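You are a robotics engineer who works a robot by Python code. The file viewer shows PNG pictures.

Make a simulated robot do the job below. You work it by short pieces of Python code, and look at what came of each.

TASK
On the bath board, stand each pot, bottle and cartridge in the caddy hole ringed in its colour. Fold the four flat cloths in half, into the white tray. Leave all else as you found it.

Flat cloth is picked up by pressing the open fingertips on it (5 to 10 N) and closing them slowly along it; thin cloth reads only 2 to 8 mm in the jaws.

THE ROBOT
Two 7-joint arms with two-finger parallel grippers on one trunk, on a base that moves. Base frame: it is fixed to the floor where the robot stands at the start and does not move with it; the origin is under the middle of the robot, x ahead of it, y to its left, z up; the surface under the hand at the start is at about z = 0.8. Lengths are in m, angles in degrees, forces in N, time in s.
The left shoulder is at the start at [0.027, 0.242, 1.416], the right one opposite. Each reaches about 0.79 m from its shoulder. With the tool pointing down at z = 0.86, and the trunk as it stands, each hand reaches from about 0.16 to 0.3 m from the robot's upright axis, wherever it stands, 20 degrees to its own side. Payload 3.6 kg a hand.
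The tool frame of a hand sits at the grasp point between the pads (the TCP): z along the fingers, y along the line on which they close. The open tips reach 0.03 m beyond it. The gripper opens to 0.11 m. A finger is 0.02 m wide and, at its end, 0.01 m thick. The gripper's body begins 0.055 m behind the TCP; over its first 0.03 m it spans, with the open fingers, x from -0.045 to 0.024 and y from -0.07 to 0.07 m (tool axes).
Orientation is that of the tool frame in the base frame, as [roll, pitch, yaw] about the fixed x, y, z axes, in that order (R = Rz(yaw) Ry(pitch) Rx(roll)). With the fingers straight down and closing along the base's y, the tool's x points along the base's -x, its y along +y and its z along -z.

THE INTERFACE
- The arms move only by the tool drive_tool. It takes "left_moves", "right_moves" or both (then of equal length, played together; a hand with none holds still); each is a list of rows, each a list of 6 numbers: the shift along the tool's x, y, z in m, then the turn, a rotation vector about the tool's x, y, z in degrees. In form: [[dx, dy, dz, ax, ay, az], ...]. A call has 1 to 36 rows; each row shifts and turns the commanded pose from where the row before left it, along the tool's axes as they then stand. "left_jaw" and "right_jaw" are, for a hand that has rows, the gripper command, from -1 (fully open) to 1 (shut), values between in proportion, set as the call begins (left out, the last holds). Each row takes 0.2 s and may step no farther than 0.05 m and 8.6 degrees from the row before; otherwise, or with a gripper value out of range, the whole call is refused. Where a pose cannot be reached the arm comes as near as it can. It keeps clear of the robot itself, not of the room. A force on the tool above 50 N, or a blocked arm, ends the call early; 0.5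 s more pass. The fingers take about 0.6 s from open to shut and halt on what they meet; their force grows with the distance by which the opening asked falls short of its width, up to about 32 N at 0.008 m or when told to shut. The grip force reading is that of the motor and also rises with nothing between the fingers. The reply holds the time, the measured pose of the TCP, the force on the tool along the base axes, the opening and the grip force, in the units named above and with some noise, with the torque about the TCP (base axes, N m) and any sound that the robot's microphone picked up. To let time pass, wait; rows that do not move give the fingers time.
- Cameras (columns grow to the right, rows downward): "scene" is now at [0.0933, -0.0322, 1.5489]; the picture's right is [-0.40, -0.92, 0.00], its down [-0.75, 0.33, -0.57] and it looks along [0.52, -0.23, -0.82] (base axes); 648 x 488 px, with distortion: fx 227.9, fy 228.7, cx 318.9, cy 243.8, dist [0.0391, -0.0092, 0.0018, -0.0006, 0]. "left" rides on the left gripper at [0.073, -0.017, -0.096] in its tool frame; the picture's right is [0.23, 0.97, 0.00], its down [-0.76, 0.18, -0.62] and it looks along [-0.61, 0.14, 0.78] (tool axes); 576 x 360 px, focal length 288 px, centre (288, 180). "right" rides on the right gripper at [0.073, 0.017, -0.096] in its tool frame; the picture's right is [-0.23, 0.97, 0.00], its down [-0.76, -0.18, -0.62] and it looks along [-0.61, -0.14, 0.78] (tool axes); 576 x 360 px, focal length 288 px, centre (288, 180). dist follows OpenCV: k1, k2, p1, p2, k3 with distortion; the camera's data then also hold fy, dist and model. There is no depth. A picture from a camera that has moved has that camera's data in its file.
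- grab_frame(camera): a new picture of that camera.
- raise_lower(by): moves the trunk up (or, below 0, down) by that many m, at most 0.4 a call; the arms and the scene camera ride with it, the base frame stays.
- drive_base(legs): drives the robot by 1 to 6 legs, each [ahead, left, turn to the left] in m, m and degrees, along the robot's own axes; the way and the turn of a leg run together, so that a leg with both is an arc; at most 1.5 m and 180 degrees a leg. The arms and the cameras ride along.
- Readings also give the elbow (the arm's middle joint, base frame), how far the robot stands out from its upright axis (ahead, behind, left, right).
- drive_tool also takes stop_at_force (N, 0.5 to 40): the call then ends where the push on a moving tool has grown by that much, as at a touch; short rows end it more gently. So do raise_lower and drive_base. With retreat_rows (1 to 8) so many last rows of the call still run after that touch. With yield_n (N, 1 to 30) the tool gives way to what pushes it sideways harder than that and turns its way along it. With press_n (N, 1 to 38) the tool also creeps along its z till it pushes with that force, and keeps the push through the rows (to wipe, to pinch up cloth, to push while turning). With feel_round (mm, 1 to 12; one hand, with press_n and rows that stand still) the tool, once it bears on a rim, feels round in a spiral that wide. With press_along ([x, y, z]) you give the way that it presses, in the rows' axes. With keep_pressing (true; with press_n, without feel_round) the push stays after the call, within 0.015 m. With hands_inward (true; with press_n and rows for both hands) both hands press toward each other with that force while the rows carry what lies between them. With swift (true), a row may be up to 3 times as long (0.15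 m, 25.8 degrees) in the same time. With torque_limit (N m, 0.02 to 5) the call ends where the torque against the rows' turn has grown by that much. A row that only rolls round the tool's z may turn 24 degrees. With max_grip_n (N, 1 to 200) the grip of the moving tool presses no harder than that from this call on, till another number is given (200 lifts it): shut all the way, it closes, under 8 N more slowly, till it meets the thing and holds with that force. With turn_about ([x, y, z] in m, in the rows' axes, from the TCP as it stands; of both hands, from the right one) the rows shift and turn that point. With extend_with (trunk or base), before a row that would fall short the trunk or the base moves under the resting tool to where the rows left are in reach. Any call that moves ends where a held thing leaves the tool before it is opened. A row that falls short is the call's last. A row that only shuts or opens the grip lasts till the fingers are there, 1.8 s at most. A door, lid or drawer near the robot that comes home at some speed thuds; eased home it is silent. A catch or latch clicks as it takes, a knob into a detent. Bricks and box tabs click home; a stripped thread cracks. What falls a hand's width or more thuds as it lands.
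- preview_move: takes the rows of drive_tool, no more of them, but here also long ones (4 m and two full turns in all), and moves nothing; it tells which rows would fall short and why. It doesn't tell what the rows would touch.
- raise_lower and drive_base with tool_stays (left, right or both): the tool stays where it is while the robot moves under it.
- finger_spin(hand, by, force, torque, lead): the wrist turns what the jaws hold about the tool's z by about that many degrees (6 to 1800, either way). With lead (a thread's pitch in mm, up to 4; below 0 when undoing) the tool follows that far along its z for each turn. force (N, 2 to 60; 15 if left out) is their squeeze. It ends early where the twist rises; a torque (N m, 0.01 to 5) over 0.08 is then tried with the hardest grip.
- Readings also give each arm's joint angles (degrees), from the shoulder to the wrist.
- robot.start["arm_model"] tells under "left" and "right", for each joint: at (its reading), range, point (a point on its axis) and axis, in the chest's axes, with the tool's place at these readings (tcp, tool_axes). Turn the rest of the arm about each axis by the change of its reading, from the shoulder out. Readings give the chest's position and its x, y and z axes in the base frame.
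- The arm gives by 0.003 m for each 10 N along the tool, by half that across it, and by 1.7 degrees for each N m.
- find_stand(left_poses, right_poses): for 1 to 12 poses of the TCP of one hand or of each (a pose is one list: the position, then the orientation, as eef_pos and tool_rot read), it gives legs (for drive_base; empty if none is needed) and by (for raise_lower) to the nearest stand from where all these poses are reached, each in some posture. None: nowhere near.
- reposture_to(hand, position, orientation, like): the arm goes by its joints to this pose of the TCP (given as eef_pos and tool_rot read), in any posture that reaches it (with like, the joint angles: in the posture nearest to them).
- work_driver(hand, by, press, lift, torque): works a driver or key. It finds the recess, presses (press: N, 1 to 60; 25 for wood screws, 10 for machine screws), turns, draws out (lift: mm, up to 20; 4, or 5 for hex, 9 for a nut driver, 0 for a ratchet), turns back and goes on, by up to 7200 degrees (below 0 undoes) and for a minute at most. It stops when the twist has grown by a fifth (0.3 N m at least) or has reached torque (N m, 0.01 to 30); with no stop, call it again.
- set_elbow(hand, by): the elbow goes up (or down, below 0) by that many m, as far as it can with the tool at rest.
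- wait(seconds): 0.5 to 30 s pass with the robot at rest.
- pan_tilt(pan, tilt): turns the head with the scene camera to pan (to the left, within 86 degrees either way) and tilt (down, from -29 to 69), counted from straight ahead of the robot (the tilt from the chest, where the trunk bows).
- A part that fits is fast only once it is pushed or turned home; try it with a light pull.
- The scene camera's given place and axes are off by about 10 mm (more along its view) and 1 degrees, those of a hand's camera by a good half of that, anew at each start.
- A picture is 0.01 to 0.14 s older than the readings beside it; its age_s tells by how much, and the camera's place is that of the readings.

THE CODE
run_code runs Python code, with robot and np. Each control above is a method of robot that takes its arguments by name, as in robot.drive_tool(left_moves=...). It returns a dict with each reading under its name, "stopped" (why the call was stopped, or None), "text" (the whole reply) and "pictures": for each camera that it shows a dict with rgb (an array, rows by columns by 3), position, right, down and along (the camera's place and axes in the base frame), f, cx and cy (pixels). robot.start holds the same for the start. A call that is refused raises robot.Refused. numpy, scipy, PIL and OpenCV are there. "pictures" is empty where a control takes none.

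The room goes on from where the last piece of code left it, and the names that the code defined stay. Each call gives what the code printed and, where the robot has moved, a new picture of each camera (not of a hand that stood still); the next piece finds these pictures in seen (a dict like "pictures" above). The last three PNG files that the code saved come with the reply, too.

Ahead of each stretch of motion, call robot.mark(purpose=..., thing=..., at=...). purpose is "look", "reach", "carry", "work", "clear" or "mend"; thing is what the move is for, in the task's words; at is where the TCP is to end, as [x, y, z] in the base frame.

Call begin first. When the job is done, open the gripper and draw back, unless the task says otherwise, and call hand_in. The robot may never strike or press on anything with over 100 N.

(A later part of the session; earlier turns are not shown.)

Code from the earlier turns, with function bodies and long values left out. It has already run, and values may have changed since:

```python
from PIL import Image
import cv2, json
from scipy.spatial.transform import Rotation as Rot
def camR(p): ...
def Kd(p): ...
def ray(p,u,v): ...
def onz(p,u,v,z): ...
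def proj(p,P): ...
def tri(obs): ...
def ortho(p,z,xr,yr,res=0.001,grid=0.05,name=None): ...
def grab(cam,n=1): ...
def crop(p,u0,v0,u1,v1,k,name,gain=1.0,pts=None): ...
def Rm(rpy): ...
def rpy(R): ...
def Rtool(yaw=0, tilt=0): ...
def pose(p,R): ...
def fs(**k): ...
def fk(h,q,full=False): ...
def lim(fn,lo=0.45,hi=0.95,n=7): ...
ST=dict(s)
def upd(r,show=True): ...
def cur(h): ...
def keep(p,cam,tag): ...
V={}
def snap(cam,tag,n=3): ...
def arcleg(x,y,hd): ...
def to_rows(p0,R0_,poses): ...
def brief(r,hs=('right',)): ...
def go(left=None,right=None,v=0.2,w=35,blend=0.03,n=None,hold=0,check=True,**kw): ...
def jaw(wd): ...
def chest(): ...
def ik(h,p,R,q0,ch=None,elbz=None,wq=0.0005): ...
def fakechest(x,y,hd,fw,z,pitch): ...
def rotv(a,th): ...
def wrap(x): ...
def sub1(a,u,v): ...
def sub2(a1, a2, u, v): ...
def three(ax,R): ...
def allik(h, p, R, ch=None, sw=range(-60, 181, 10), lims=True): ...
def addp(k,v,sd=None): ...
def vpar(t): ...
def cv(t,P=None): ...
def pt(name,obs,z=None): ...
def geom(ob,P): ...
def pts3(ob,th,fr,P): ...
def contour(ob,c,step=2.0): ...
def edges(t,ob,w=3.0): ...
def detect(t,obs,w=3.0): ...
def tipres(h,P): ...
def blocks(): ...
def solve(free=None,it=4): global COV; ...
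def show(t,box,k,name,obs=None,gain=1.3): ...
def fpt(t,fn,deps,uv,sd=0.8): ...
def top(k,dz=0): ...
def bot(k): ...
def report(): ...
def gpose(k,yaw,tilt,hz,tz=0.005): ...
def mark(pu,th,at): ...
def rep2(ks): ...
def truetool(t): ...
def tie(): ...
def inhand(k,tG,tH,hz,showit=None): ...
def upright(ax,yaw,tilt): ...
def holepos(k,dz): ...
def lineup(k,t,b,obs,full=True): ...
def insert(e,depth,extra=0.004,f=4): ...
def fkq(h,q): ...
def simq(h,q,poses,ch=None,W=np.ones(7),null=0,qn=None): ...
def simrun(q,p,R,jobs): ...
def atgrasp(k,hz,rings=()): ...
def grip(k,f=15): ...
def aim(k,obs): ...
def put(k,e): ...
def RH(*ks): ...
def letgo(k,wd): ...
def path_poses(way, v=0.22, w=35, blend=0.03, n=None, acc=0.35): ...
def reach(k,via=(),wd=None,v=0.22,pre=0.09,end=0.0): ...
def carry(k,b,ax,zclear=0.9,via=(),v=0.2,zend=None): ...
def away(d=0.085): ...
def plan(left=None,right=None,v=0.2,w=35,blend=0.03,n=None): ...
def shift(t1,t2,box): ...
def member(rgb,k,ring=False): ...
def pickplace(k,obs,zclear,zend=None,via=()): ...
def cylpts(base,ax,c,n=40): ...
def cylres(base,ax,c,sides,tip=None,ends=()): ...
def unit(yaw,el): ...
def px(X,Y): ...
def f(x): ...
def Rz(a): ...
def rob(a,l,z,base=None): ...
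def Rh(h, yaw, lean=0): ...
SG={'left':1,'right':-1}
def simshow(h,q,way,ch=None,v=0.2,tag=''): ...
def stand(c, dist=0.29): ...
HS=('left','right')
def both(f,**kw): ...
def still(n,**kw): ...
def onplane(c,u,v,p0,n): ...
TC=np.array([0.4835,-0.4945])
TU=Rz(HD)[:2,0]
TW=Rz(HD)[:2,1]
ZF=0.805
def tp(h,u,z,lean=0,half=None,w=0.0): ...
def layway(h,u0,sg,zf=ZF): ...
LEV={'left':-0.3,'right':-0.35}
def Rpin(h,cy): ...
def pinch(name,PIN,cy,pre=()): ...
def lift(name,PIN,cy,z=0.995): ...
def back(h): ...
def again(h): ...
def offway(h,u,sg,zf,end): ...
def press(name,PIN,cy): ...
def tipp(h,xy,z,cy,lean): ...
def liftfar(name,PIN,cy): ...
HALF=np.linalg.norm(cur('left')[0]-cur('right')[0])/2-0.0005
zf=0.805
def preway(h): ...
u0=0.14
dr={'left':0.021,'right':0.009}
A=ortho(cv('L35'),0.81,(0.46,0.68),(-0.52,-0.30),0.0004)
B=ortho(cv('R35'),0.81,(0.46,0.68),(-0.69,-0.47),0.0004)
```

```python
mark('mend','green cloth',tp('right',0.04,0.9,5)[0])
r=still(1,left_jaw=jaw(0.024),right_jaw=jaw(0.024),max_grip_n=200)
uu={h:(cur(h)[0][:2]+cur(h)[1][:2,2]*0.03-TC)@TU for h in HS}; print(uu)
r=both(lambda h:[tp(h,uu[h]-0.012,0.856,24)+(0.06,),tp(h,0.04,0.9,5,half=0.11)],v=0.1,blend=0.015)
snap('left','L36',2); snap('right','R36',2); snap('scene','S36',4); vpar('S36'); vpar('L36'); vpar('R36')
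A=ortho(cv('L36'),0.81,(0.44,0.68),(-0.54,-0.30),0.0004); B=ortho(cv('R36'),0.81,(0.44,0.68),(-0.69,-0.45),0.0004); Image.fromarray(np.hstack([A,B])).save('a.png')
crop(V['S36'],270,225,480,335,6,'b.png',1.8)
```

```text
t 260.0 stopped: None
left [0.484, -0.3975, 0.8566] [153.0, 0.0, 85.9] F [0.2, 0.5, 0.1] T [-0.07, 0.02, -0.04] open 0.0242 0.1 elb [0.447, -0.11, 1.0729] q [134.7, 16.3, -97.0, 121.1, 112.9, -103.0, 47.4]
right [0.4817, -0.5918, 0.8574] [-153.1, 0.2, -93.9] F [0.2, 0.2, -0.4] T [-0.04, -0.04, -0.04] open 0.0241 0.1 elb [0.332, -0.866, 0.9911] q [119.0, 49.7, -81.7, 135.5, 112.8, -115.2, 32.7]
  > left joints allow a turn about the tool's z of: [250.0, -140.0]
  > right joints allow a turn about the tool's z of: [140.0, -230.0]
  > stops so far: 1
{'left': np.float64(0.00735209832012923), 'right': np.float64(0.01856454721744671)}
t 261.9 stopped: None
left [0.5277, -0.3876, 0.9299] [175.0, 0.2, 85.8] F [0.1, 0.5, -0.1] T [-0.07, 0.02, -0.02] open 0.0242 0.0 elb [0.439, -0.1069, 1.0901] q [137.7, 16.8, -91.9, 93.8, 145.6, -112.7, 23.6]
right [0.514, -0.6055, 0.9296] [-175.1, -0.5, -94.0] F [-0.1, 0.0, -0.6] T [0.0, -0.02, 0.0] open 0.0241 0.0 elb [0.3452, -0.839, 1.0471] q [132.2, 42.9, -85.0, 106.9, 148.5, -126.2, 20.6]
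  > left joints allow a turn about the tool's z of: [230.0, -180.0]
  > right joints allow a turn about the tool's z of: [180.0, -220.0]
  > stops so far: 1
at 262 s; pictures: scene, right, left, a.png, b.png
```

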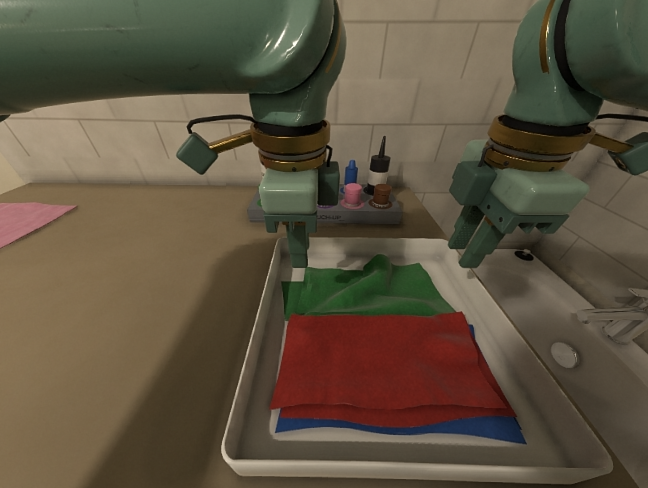

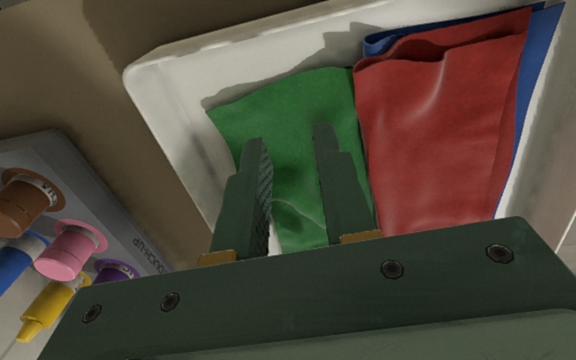

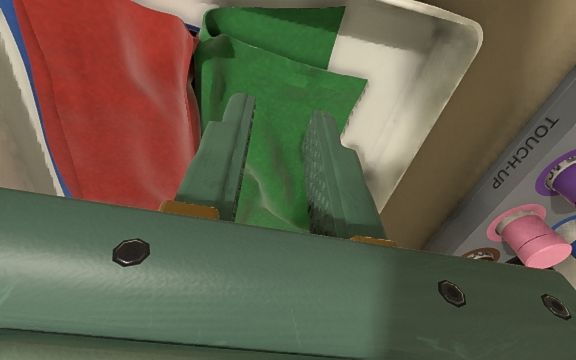

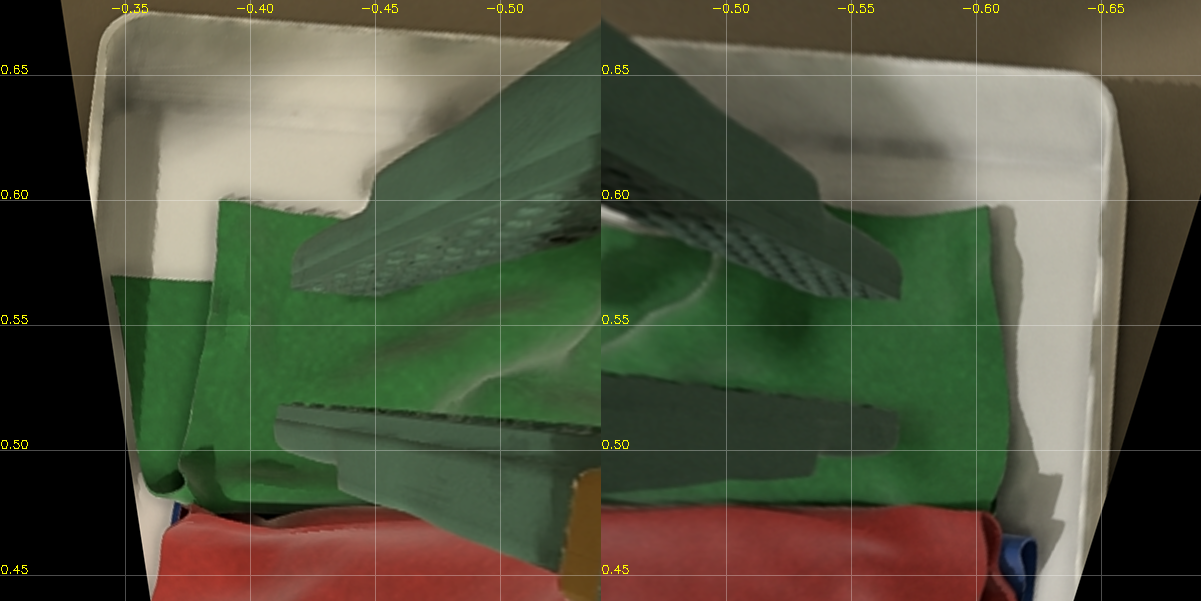

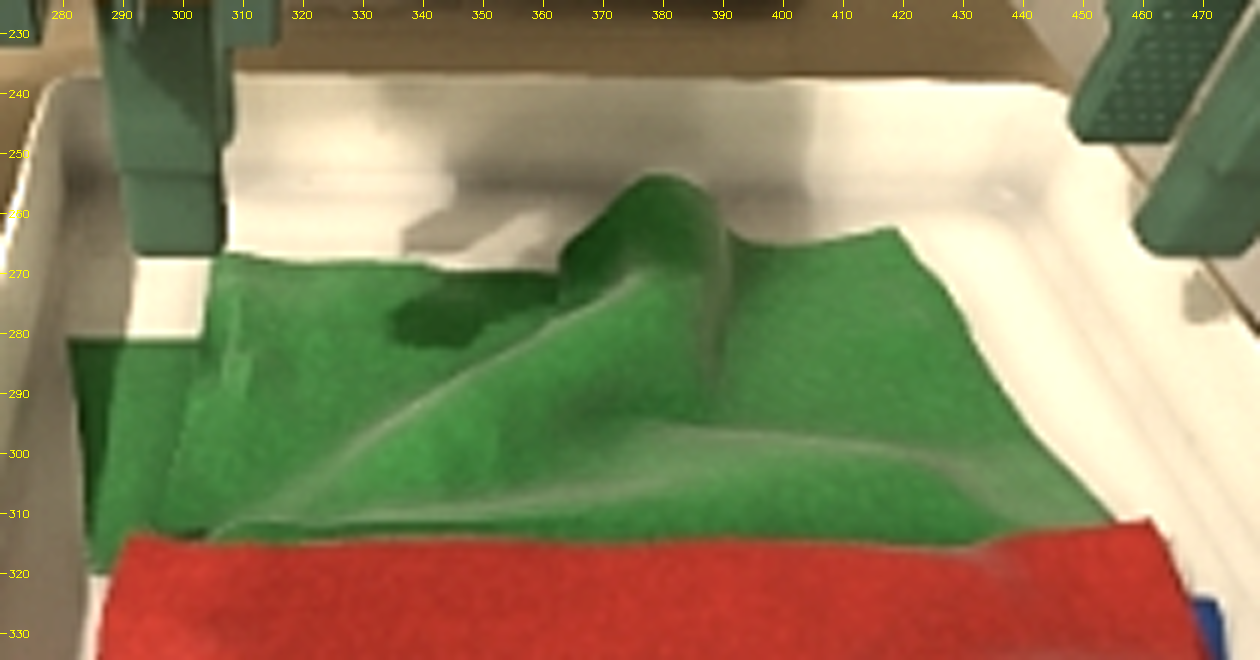

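```python
print(tri([(cv('L36'),367.5,79),(cv('S36'),305,266.3)]),tri([(cv('L36'),345,7.5),(cv('S36'),280.5,280.7)]),tri([(cv('R36'),205,110),(cv('S36'),418.5,262.3)]))
Rc=Rtool(-4,0)@Rot.from_euler('x',-0.3,degrees=True).as_matrix(); pc=np.array([0.5835,-0.418])
simshow('left',ST['left_joint angles'],[cur('left'),(np.r_[pc,0.885],Rc),(np.r_[pc,0.84],Rc)])
mark('mend','green cloth',np.r_[pc,0.835])
r=go(left=[(np.r_[pc,0.885],Rc,0.06),(np.r_[pc,0.85],Rc)],v=0.15,w=40,blend=0.012,left_jaw=jaw(0.04))
snap('left','L37',2); vpar('L37'); snap('scene','S37',3); vpar('S37')
ortho(cv('L37'),0.807,(0.48,0.66),(-0.52,-0.32),0.0003,grid=0.02,name='a.png'); crop(V['S37'],270,225,400,325,8,'b.png',1.8)
```

```text
(array([ 0.605 , -0.3923,  0.8035]), [array([1. , 3.9]), array([-1.3,  1. ])]) (array([ 0.5738, -0.3485,  0.8009]), [array([0.6, 4.7]), array([-1.5,  0.7])]) (array([ 0.5957, -0.6066,  0.8145]), [array([-0.8,  1.1]), array([0.3, 0.5])])
left  margin 10.0 j 5 q4min 74.0 q2 4.0 17.0 elb low [ 0.44 -0.17  1.09] end [ 140.    4. -117.   76.  149.  -89.   87.] [ 0.44 -0.17  1.09]
t 265.4 stopped: None
left [0.5839, -0.4173, 0.8493] [179.6, 0.1, 176.4] F [0.4, 0.4, 0.3] T [-0.06, 0.06, 0.0] open 0.0402 0.0 elb [0.444, -0.168, 1.0848] q [138.2, 5.2, -112.7, 75.9, 147.2, -93.9, 90.9]
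  > left joints allow a turn about the tool's z of: [310.0, -90.0]
  > stops so far: 1
at 265 s; pictures: scene, left, a.png, b.png
```

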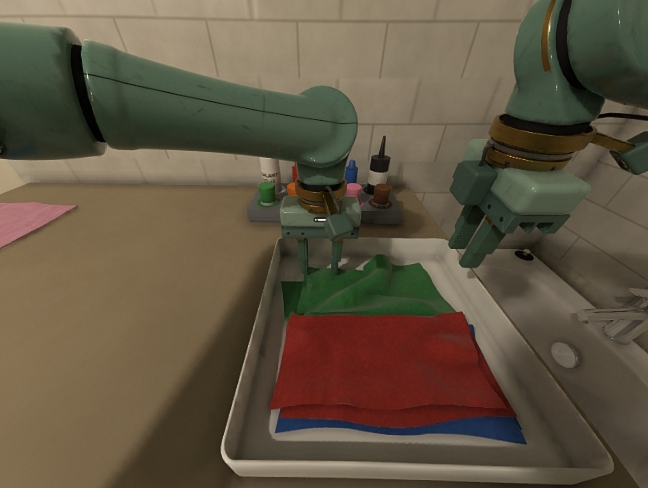

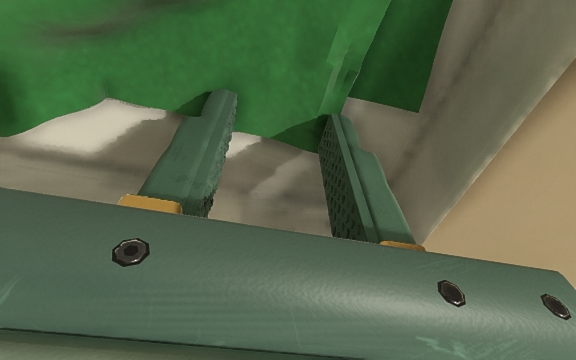

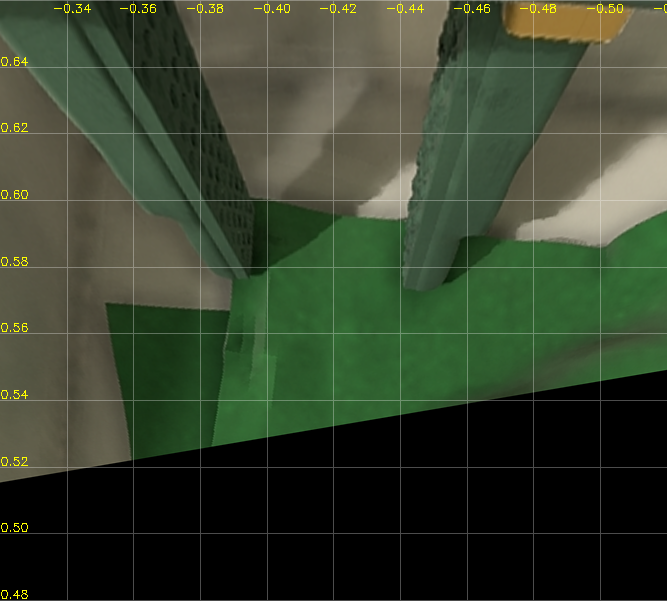

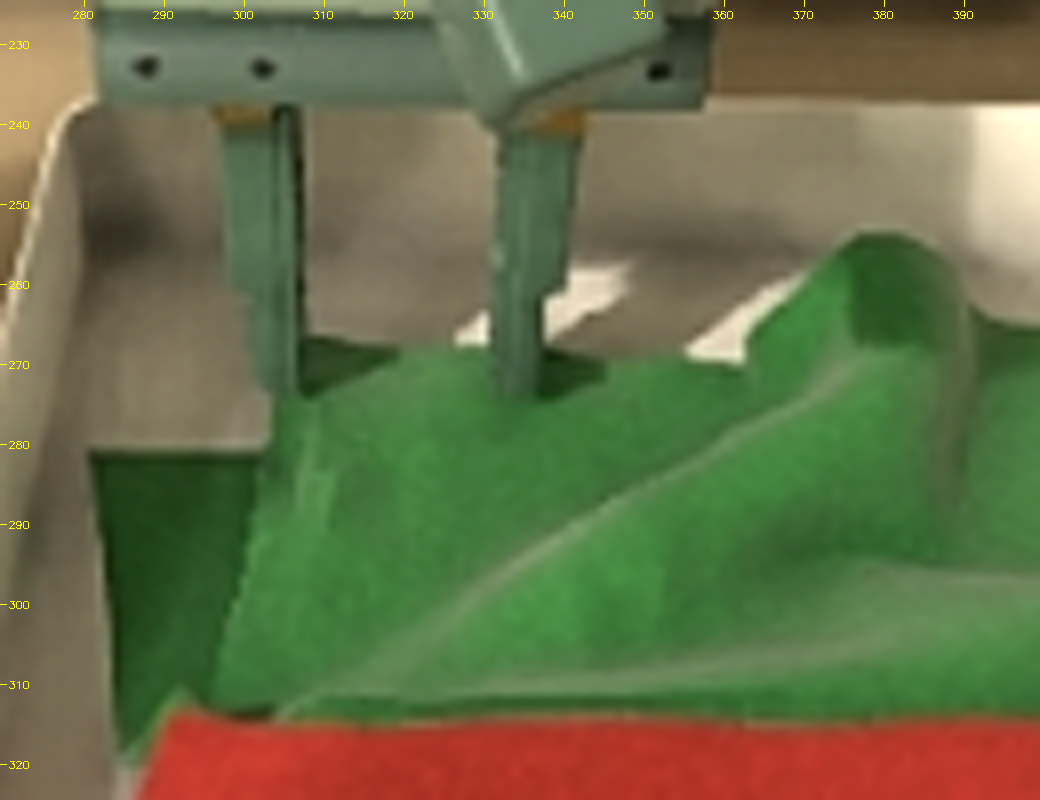

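```python
for h in HS: print(h, cur(h))
```

```text
left (array([ 0.5839, -0.4173,  0.8493]), array([[-0.998 ,  0.0628,  0.0022],
       [ 0.0628,  0.998 ,  0.0069],
       [-0.0017,  0.007 , -1.    ]]))
right (array([ 0.5138, -0.6055,  0.9298]), array([[-0.0715, -0.9935,  0.088 ],
       [-0.9974,  0.0704, -0.015 ],
       [ 0.0087, -0.0889, -0.996 ]]))
at 265 s; pictures: none, as the robot has not moved
```

```python
snap('scene','s60',4); snap('left','l60',3); snap('right','r60',3)
vpar('s60'); vpar('l60'); vpar('r60')
ortho(cv('s60'),0.815,(0.30,0.68),(-0.70,-0.30),0.0005,name='a.png')
Image.fromarray(cv2.resize(V['l60']['rgb'],None,fx=2,fy=2,interpolation=cv2.INTER_CUBIC)).save('b.png')
Image.fromarray(cv2.resize(V['r60']['rgb'],None,fx=2,fy=2,interpolation=cv2.INTER_CUBIC)).save('c.png')
```

```text
at 265 s; pictures: a.png, b.png, c.png
```

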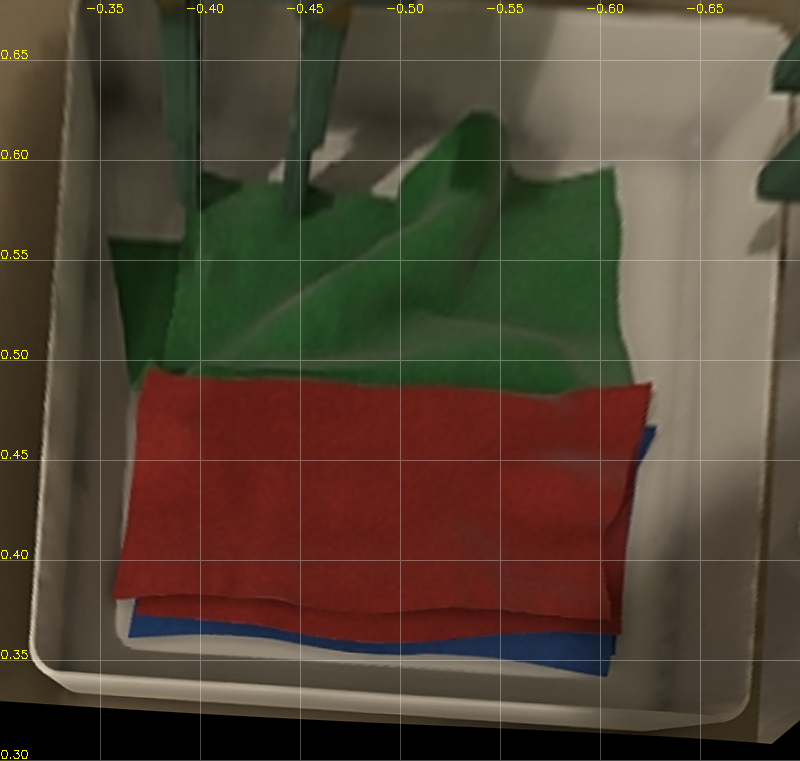

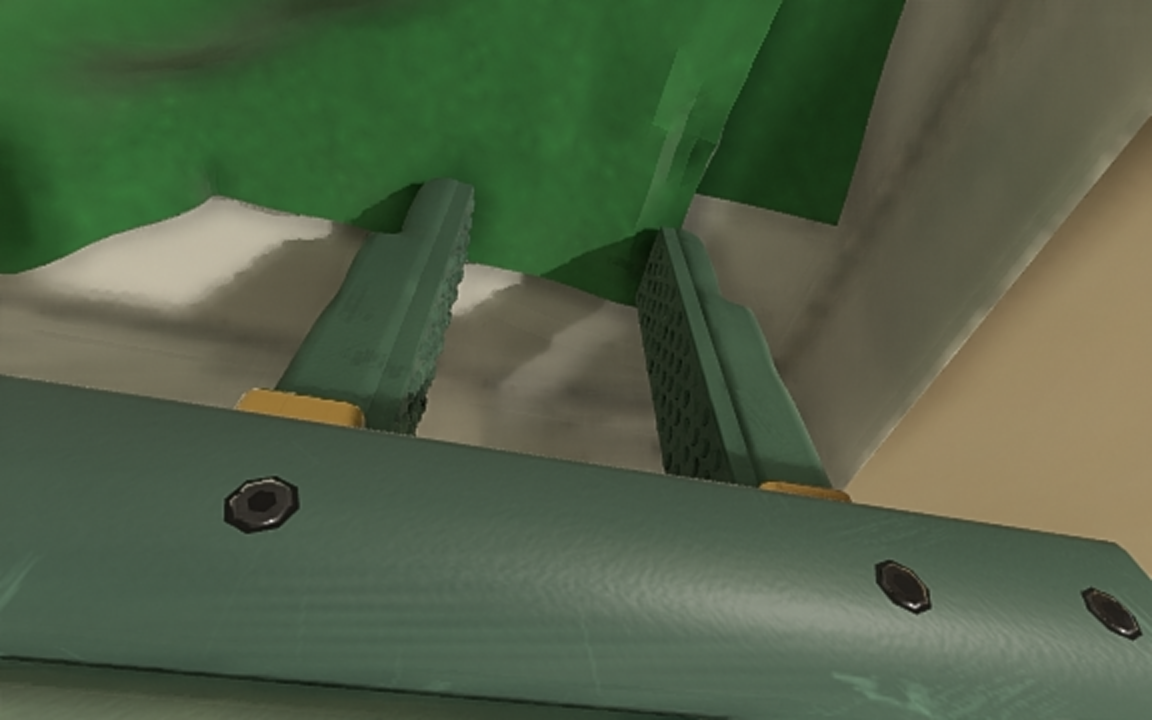

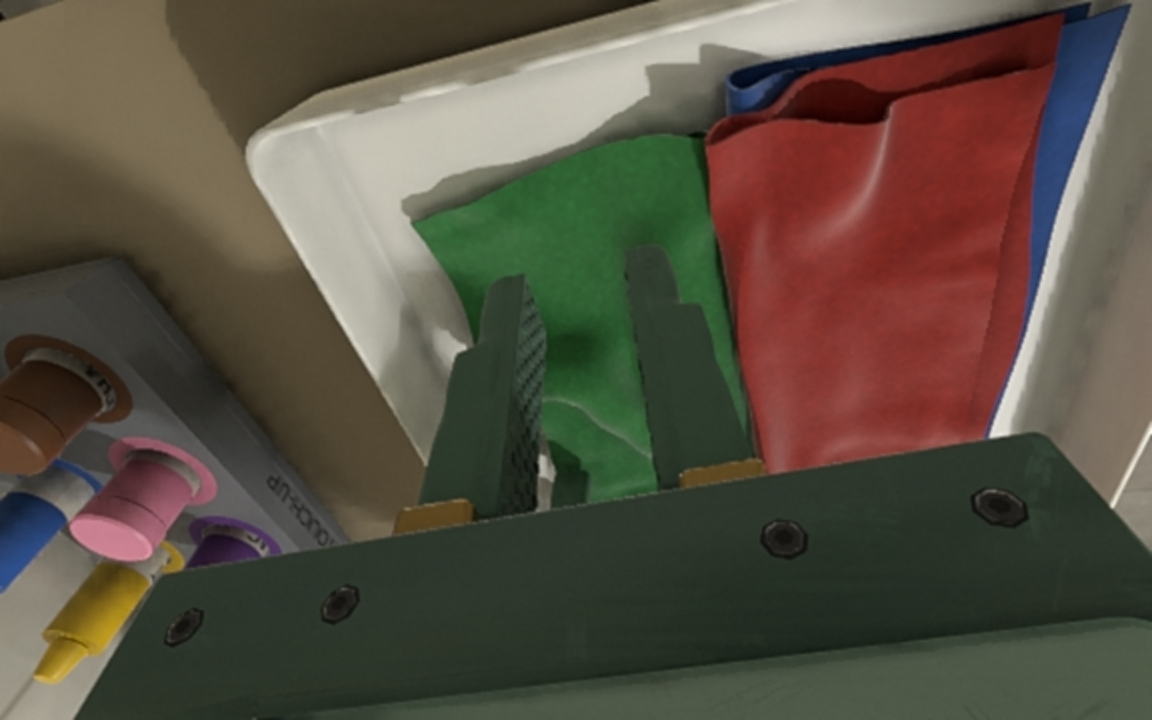

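```python
p,R=cur('left')
mark('mend','green cloth',[0.584,-0.422,0.834])
r=go(left=[(np.array([0.584,-0.422,0.8385]),Rc)],v=0.04)
r=upd(robot.drive_tool(left_moves=[[0]*6]*6,press_n=6,keep_pressing=True),False); brief(r,['left'])
```

```text
t 266.2 stopped: None
left [0.5843, -0.4219, 0.8387] [179.6, 0.1, 175.9] F [0.2, 0.3, 0.4] T [-0.05, 0.04, 0.0] open 0.0402 0.0 elb [0.447, -0.1718, 1.0779] q [136.9, 4.4, -112.8, 75.3, 146.0, -93.0, 90.4]
  > left joints allow a turn about the tool's z of: [310.0, -100.0]
  > stops so far: 1
t 267.6 stopped: None
left [0.5838, -0.4218, 0.8374] [179.8, 0.2, 175.9] F [0.9, 1.1, 5.7] T [-0.17, 0.09, -0.01] open 0.0402 0.1 elb [0.447, -0.1719, 1.077] q [136.7, 4.6, -112.7, 75.5, 145.6, -92.6, 90.4]
  > left joints allow a turn about the tool's z of: [310.0, -100.0]
  > stops so far: 1
at 268 s; pictures: scene, left
```

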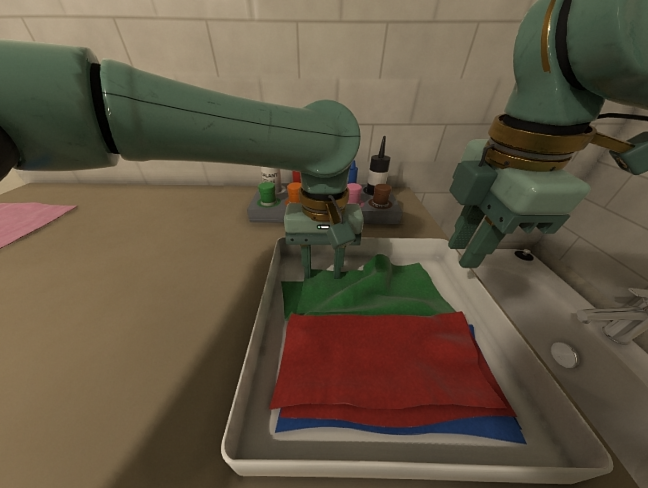

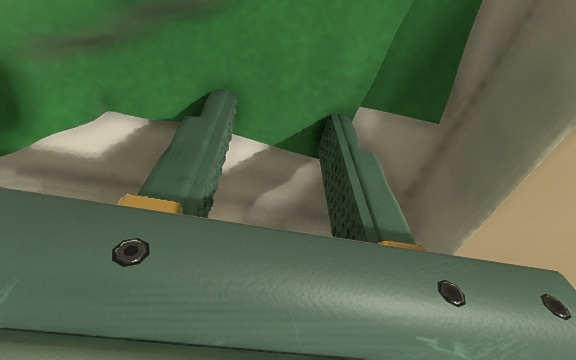

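```python
mark('mend','green cloth',[0.584,-0.422,0.837])
r=upd(robot.drive_tool(left_moves=[[0,0,0,0.35,0,0]]*2+[[0]*6]*2,press_n=7,keep_pressing=True,turn_about=[0,0,0.03]),False); brief(r,['left'])
```

```text
t 268.6 stopped: None
left [0.5838, -0.4214, 0.8373] [-179.6, 0.2, 175.9] F [0.8, 0.4, 6.5] T [-0.06, 0.01, -0.01] open 0.0402 0.0 elb [0.4478, -0.1691, 1.0768] q [136.5, 5.1, -112.5, 76.0, 145.3, -92.1, 90.3]
  > left joints allow a turn about the tool's z of: [310.0, -100.0]
  > stops so far: 1
at 269 s; pictures: scene
```

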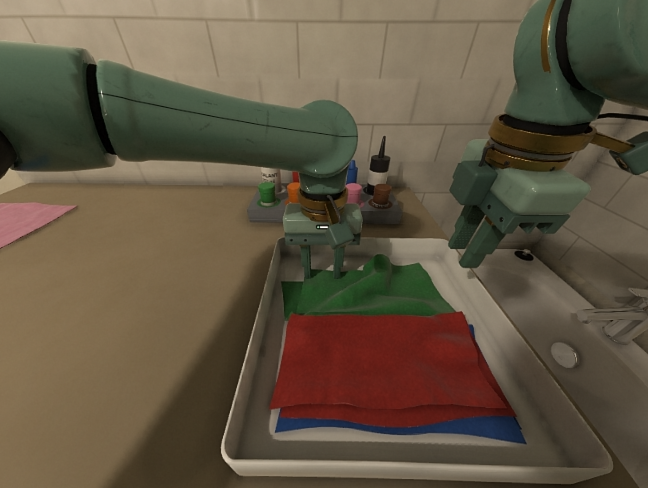

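```python
for w_ in (0.027,0.015):
    r=upd(robot.drive_tool(left_moves=[[0]*6]*2,left_jaw=jaw(w_),press_n=7,keep_pressing=True),False); brief(r,['left'])
r=upd(robot.drive_tool(left_moves=[[0]*6]*3,left_jaw=1,press_n=7),False); brief(r,['left'])
snap('left','l61',2)
Image.fromarray(cv2.resize(V['l61']['rgb'],None,fx=2,fy=2,interpolation=cv2.INTER_CUBIC)).save('b.png')
```

```text
t 269.6 stopped: None
left [0.5838, -0.4215, 0.8372] [-179.6, 0.2, 176.0] F [-0.5, 0.8, 8.1] T [-0.11, 0.1, -0.01] open 0.0261 1.3 elb [0.4479, -0.1691, 1.0758] q [136.4, 5.1, -112.5, 75.8, 145.3, -92.1, 90.2]
  > left joints allow a turn about the tool's z of: [310.0, -100.0]
  > stops so far: 1
t 270.6 stopped: None
left [0.5838, -0.4215, 0.8371] [-179.4, 0.0, 176.0] F [-0.6, 0.1, 8.2] T [-0.11, 0.11, 0.0] open 0.0139 1.1 elb [0.4481, -0.1682, 1.0762] q [136.3, 5.2, -112.4, 75.9, 145.3, -92.0, 90.1]
  > left joints allow a turn about the tool's z of: [310.0, -100.0]
  > stops so far: 1
t 272.0 stopped: None
left [0.584, -0.4215, 0.8371] [-179.6, -0.1, 176.0] F [1.0, 0.7, 6.3] T [-0.06, 0.05, -0.01] open 0.0025 31.8 elb [0.4479, -0.1689, 1.0761] q [136.4, 5.1, -112.4, 75.7, 145.5, -92.3, 90.2]
  > left joints allow a turn about the tool's z of: [310.0, -100.0]
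  > stops so far: 1
at 272 s; pictures: scene, left, b.png
```

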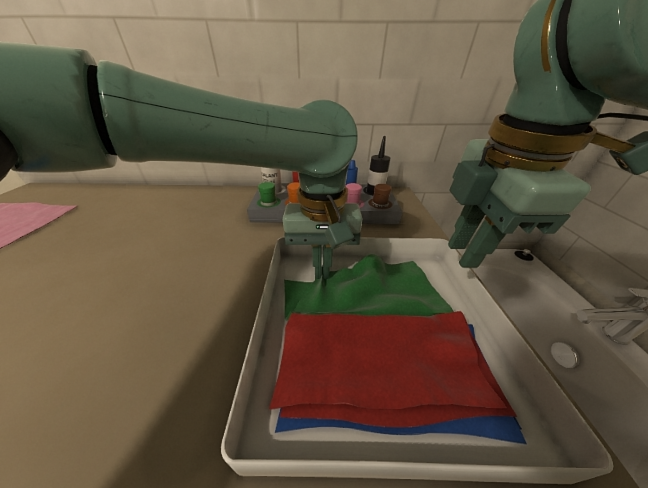

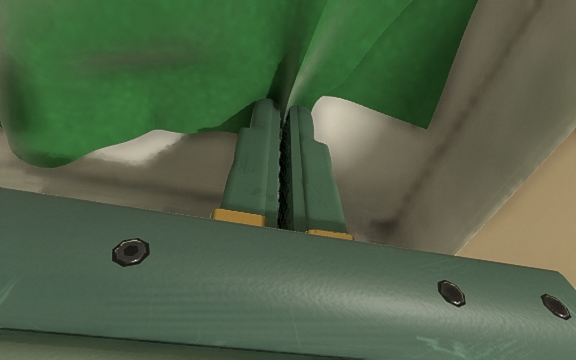

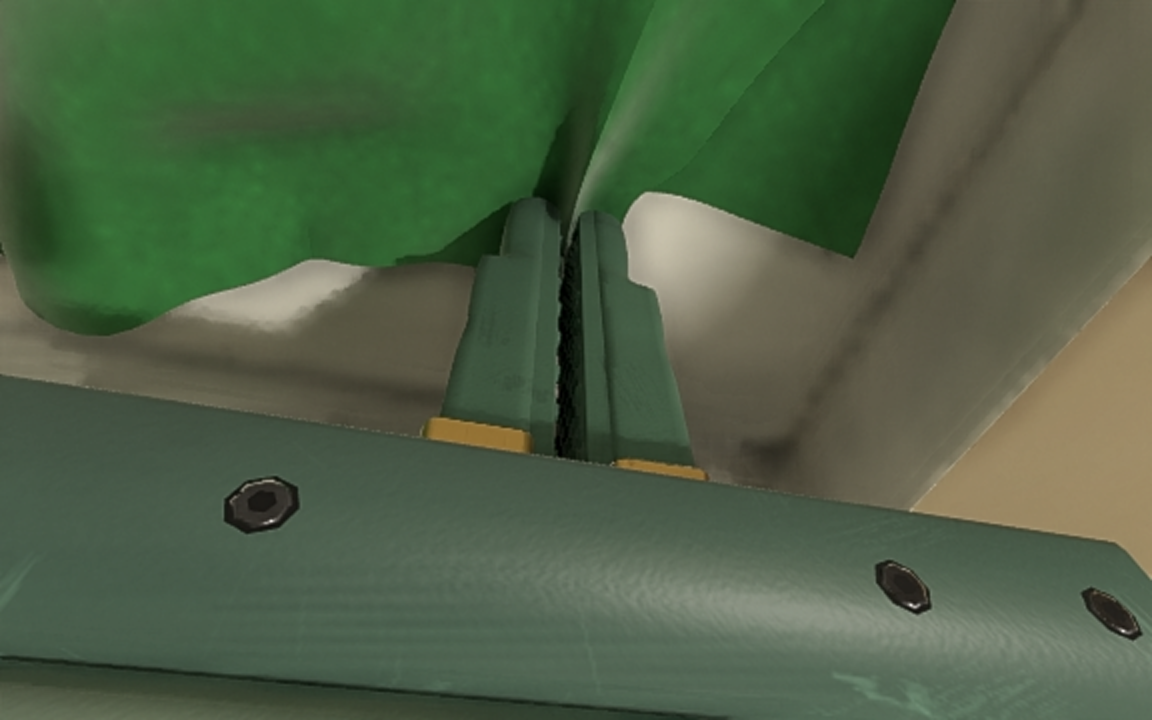

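```python
Rc2=cur('left')[1]
mark('mend','green cloth',[0.576,-0.408,0.865])
r=go(left=[(np.array([0.583,-0.420,0.853]),Rc2),(np.array([0.576,-0.408,0.865]),Rc2)],v=0.04,blend=0.006)
snap('scene','s62',3); snap('left','l62',2); snap('right','r62',2)
ortho(cv('s62'),0.815,(0.30,0.68),(-0.70,-0.30),0.0005,name='a.png')
Image.fromarray(cv2.resize(V['l62']['rgb'],None,fx=2,fy=2,interpolation=cv2.INTER_CUBIC)).save('b.png')
Image.fromarray(cv2.resize(V['r62']['rgb'],None,fx=2,fy=2,interpolation=cv2.INTER_CUBIC)).save('c.png')
```

```text
t 273.4 stopped: None
left [0.5755, -0.4083, 0.8623] [-179.5, -0.2, 176.0] F [0.1, 0.3, 0.2] T [-0.07, 0.02, 0.0] open 0.0025 32.2 elb [0.442, -0.153, 1.0931] q [139.7, 7.9, -111.6, 79.2, 148.0, -94.3, 91.5]
  > left joints allow a turn about the tool's z of: [310.0, -90.0]
  > stops so far: 1
at 273 s; pictures: scene, left, a.png, b.png, c.png
```

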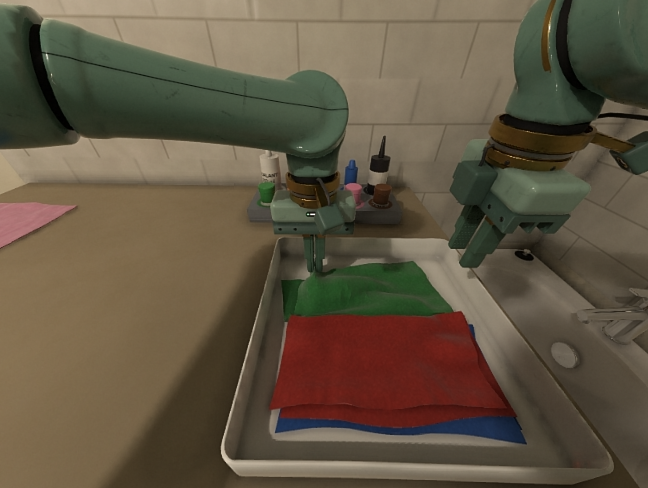

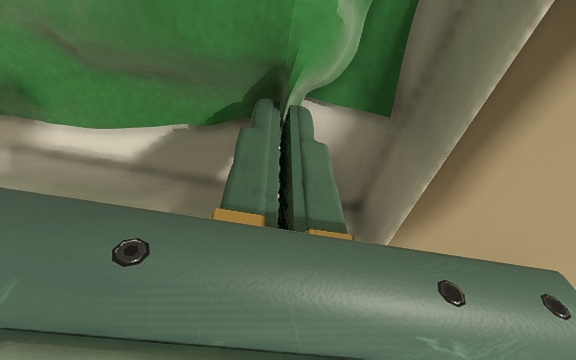

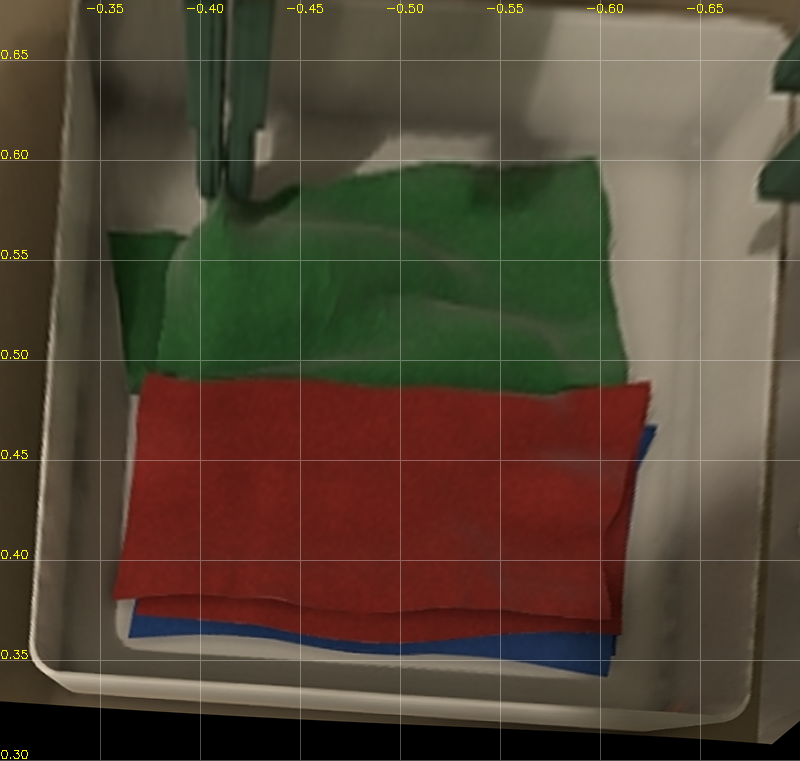

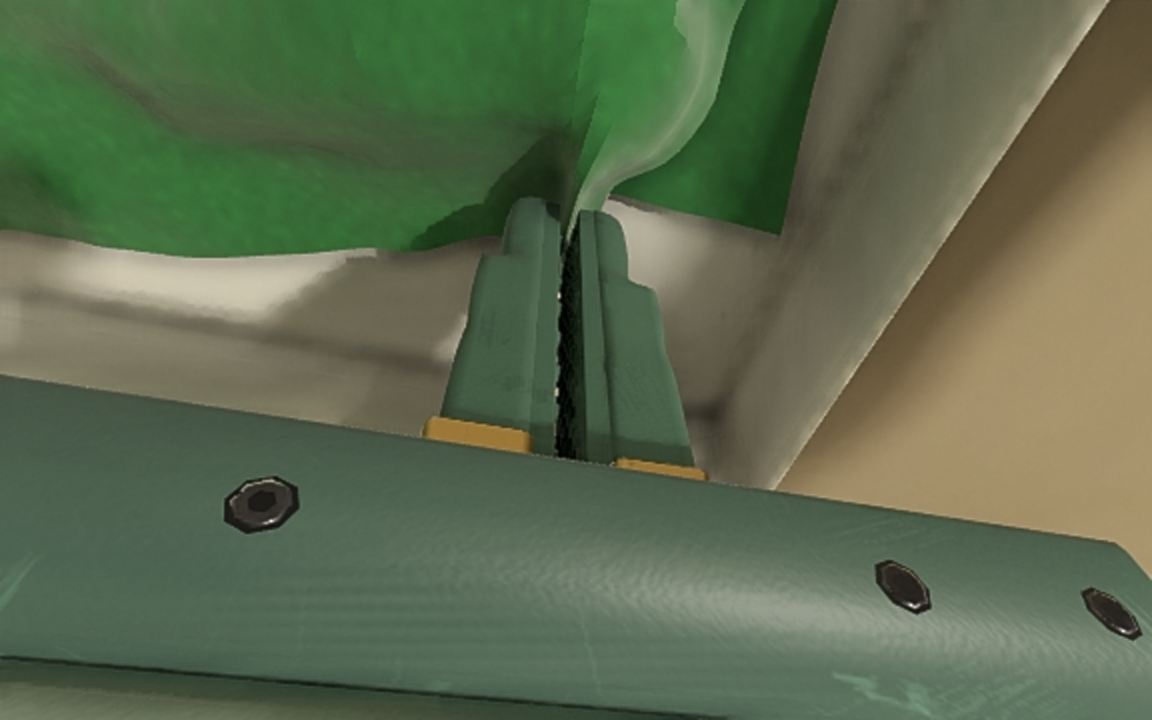

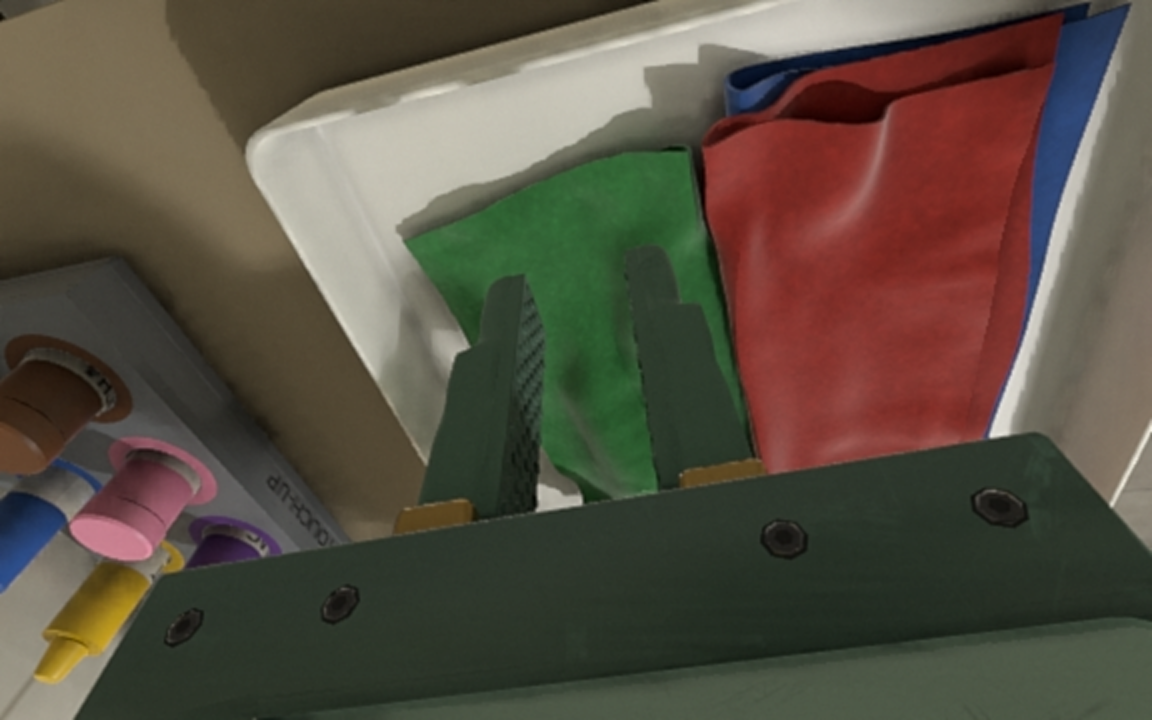

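```python
mark('mend','green cloth',[0.56,-0.392,0.846])
r=go(left=[(np.array([0.565,-0.397,0.862]),Rc2),(np.array([0.560,-0.392,0.846]),Rc2)],v=0.04,blend=0.006,hold=1)
snap('scene','s63',3); snap('left','l63',2); snap('right','r63',2)
ortho(cv('s63'),0.815,(0.30,0.68),(-0.70,-0.30),0.0005,name='a.png')
Image.fromarray(cv2.resize(V['l63']['rgb'],None,fx=2,fy=2,interpolation=cv2.INTER_CUBIC)).save('b.png')
Image.fromarray(cv2.resize(V['r63']['rgb'],None,fx=2,fy=2,interpolation=cv2.INTER_CUBIC)).save('c.png')
```

```text
t 274.7 stopped: None
left [0.5607, -0.3918, 0.8457] [-179.6, -0.2, 176.0] F [0.4, 0.3, 0.1] T [-0.07, 0.05, 0.0] open 0.0025 32.1 elb [0.4419, -0.1319, 1.0909] q [139.6, 11.8, -112.3, 87.0, 144.3, -90.7, 93.3]
  > left joints allow a turn about the tool's z of: [310.0, -100.0]
  > stops so far: 1
at 275 s; pictures: scene, left, a.png, b.png, c.png
```

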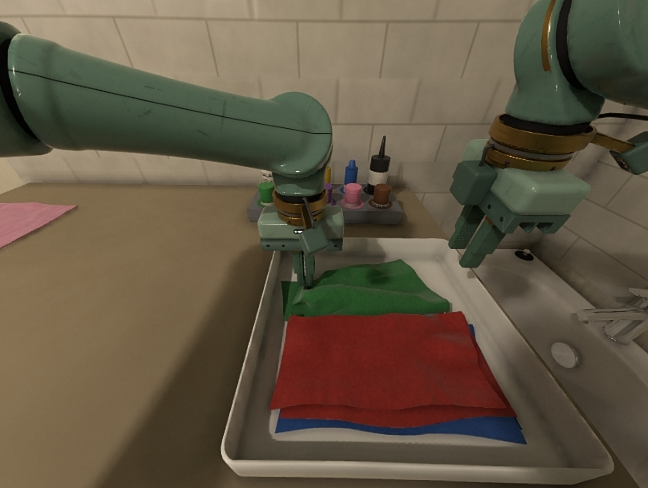

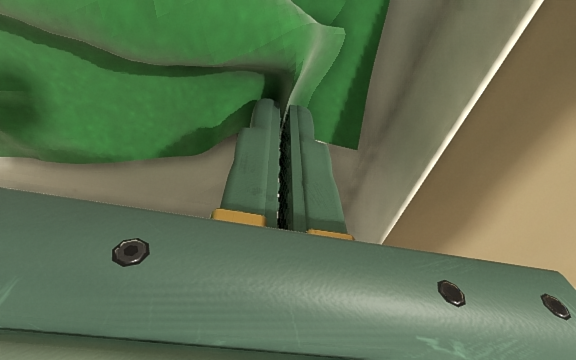

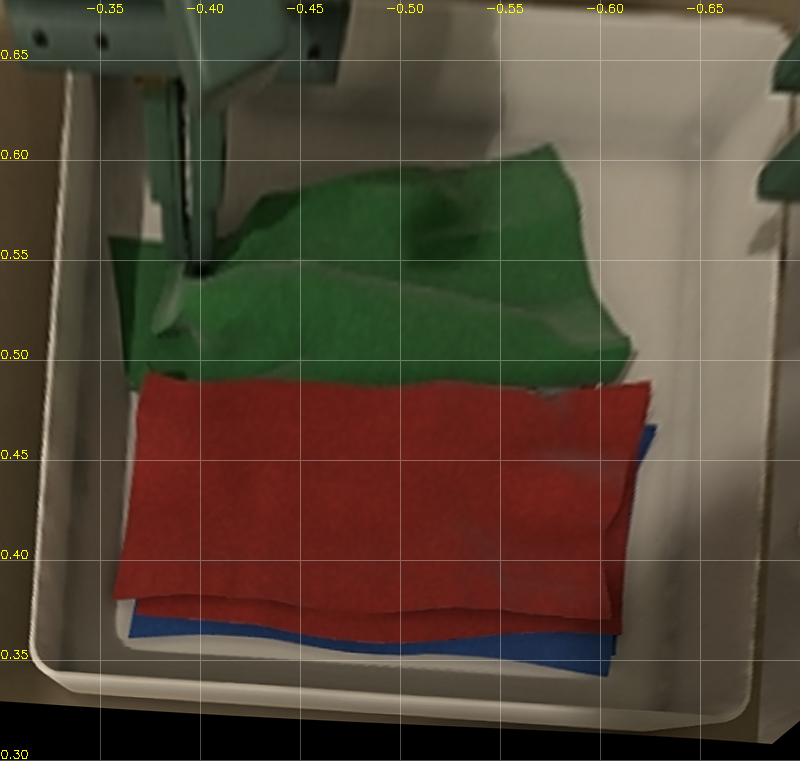

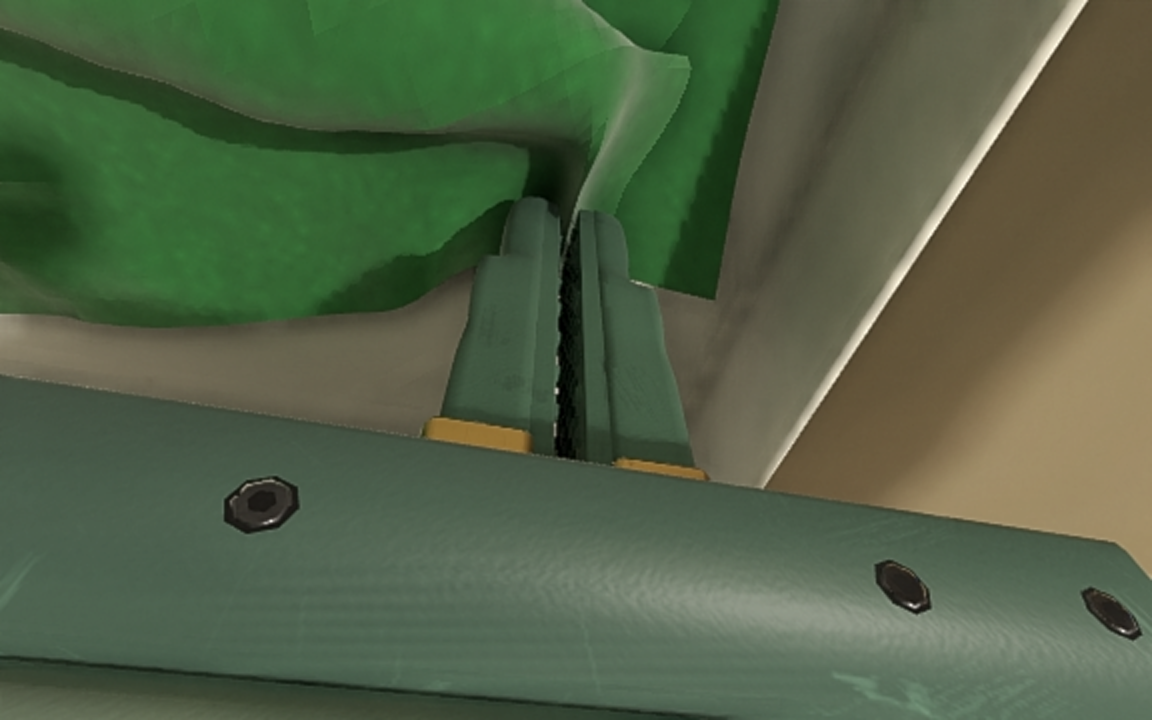

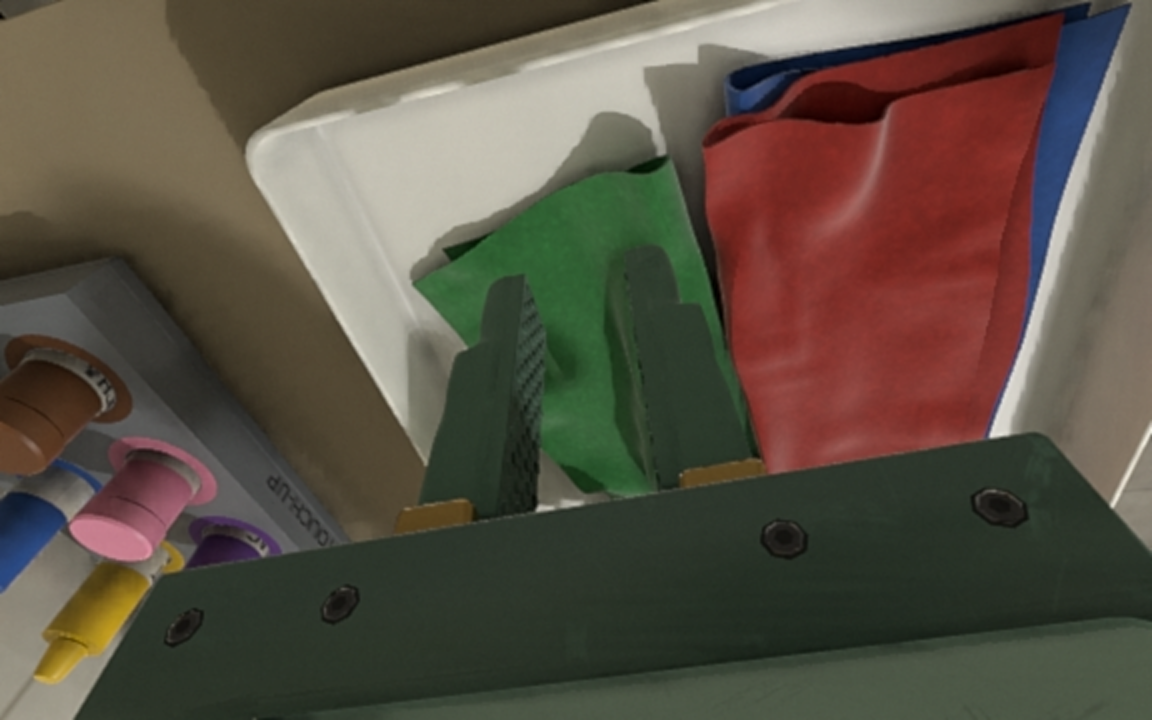

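```python
snap('scene','s64',6); snap('right','r64',5)
crop(V['s64'],340,245,470,325,8,'a.png',1.5)
crop(V['r64'],180,60,360,260,5,'b.png',1.3)
print(TC,TU,TW,HALF,ZF,LEV)
```

```text
[ 0.4835 -0.4945] [ 0.9976 -0.0698] [0.0698 0.9976] 0.09690387569291067 0.805 {'left': -0.3, 'right': -0.35}
at 275 s; pictures: a.png, b.png
```

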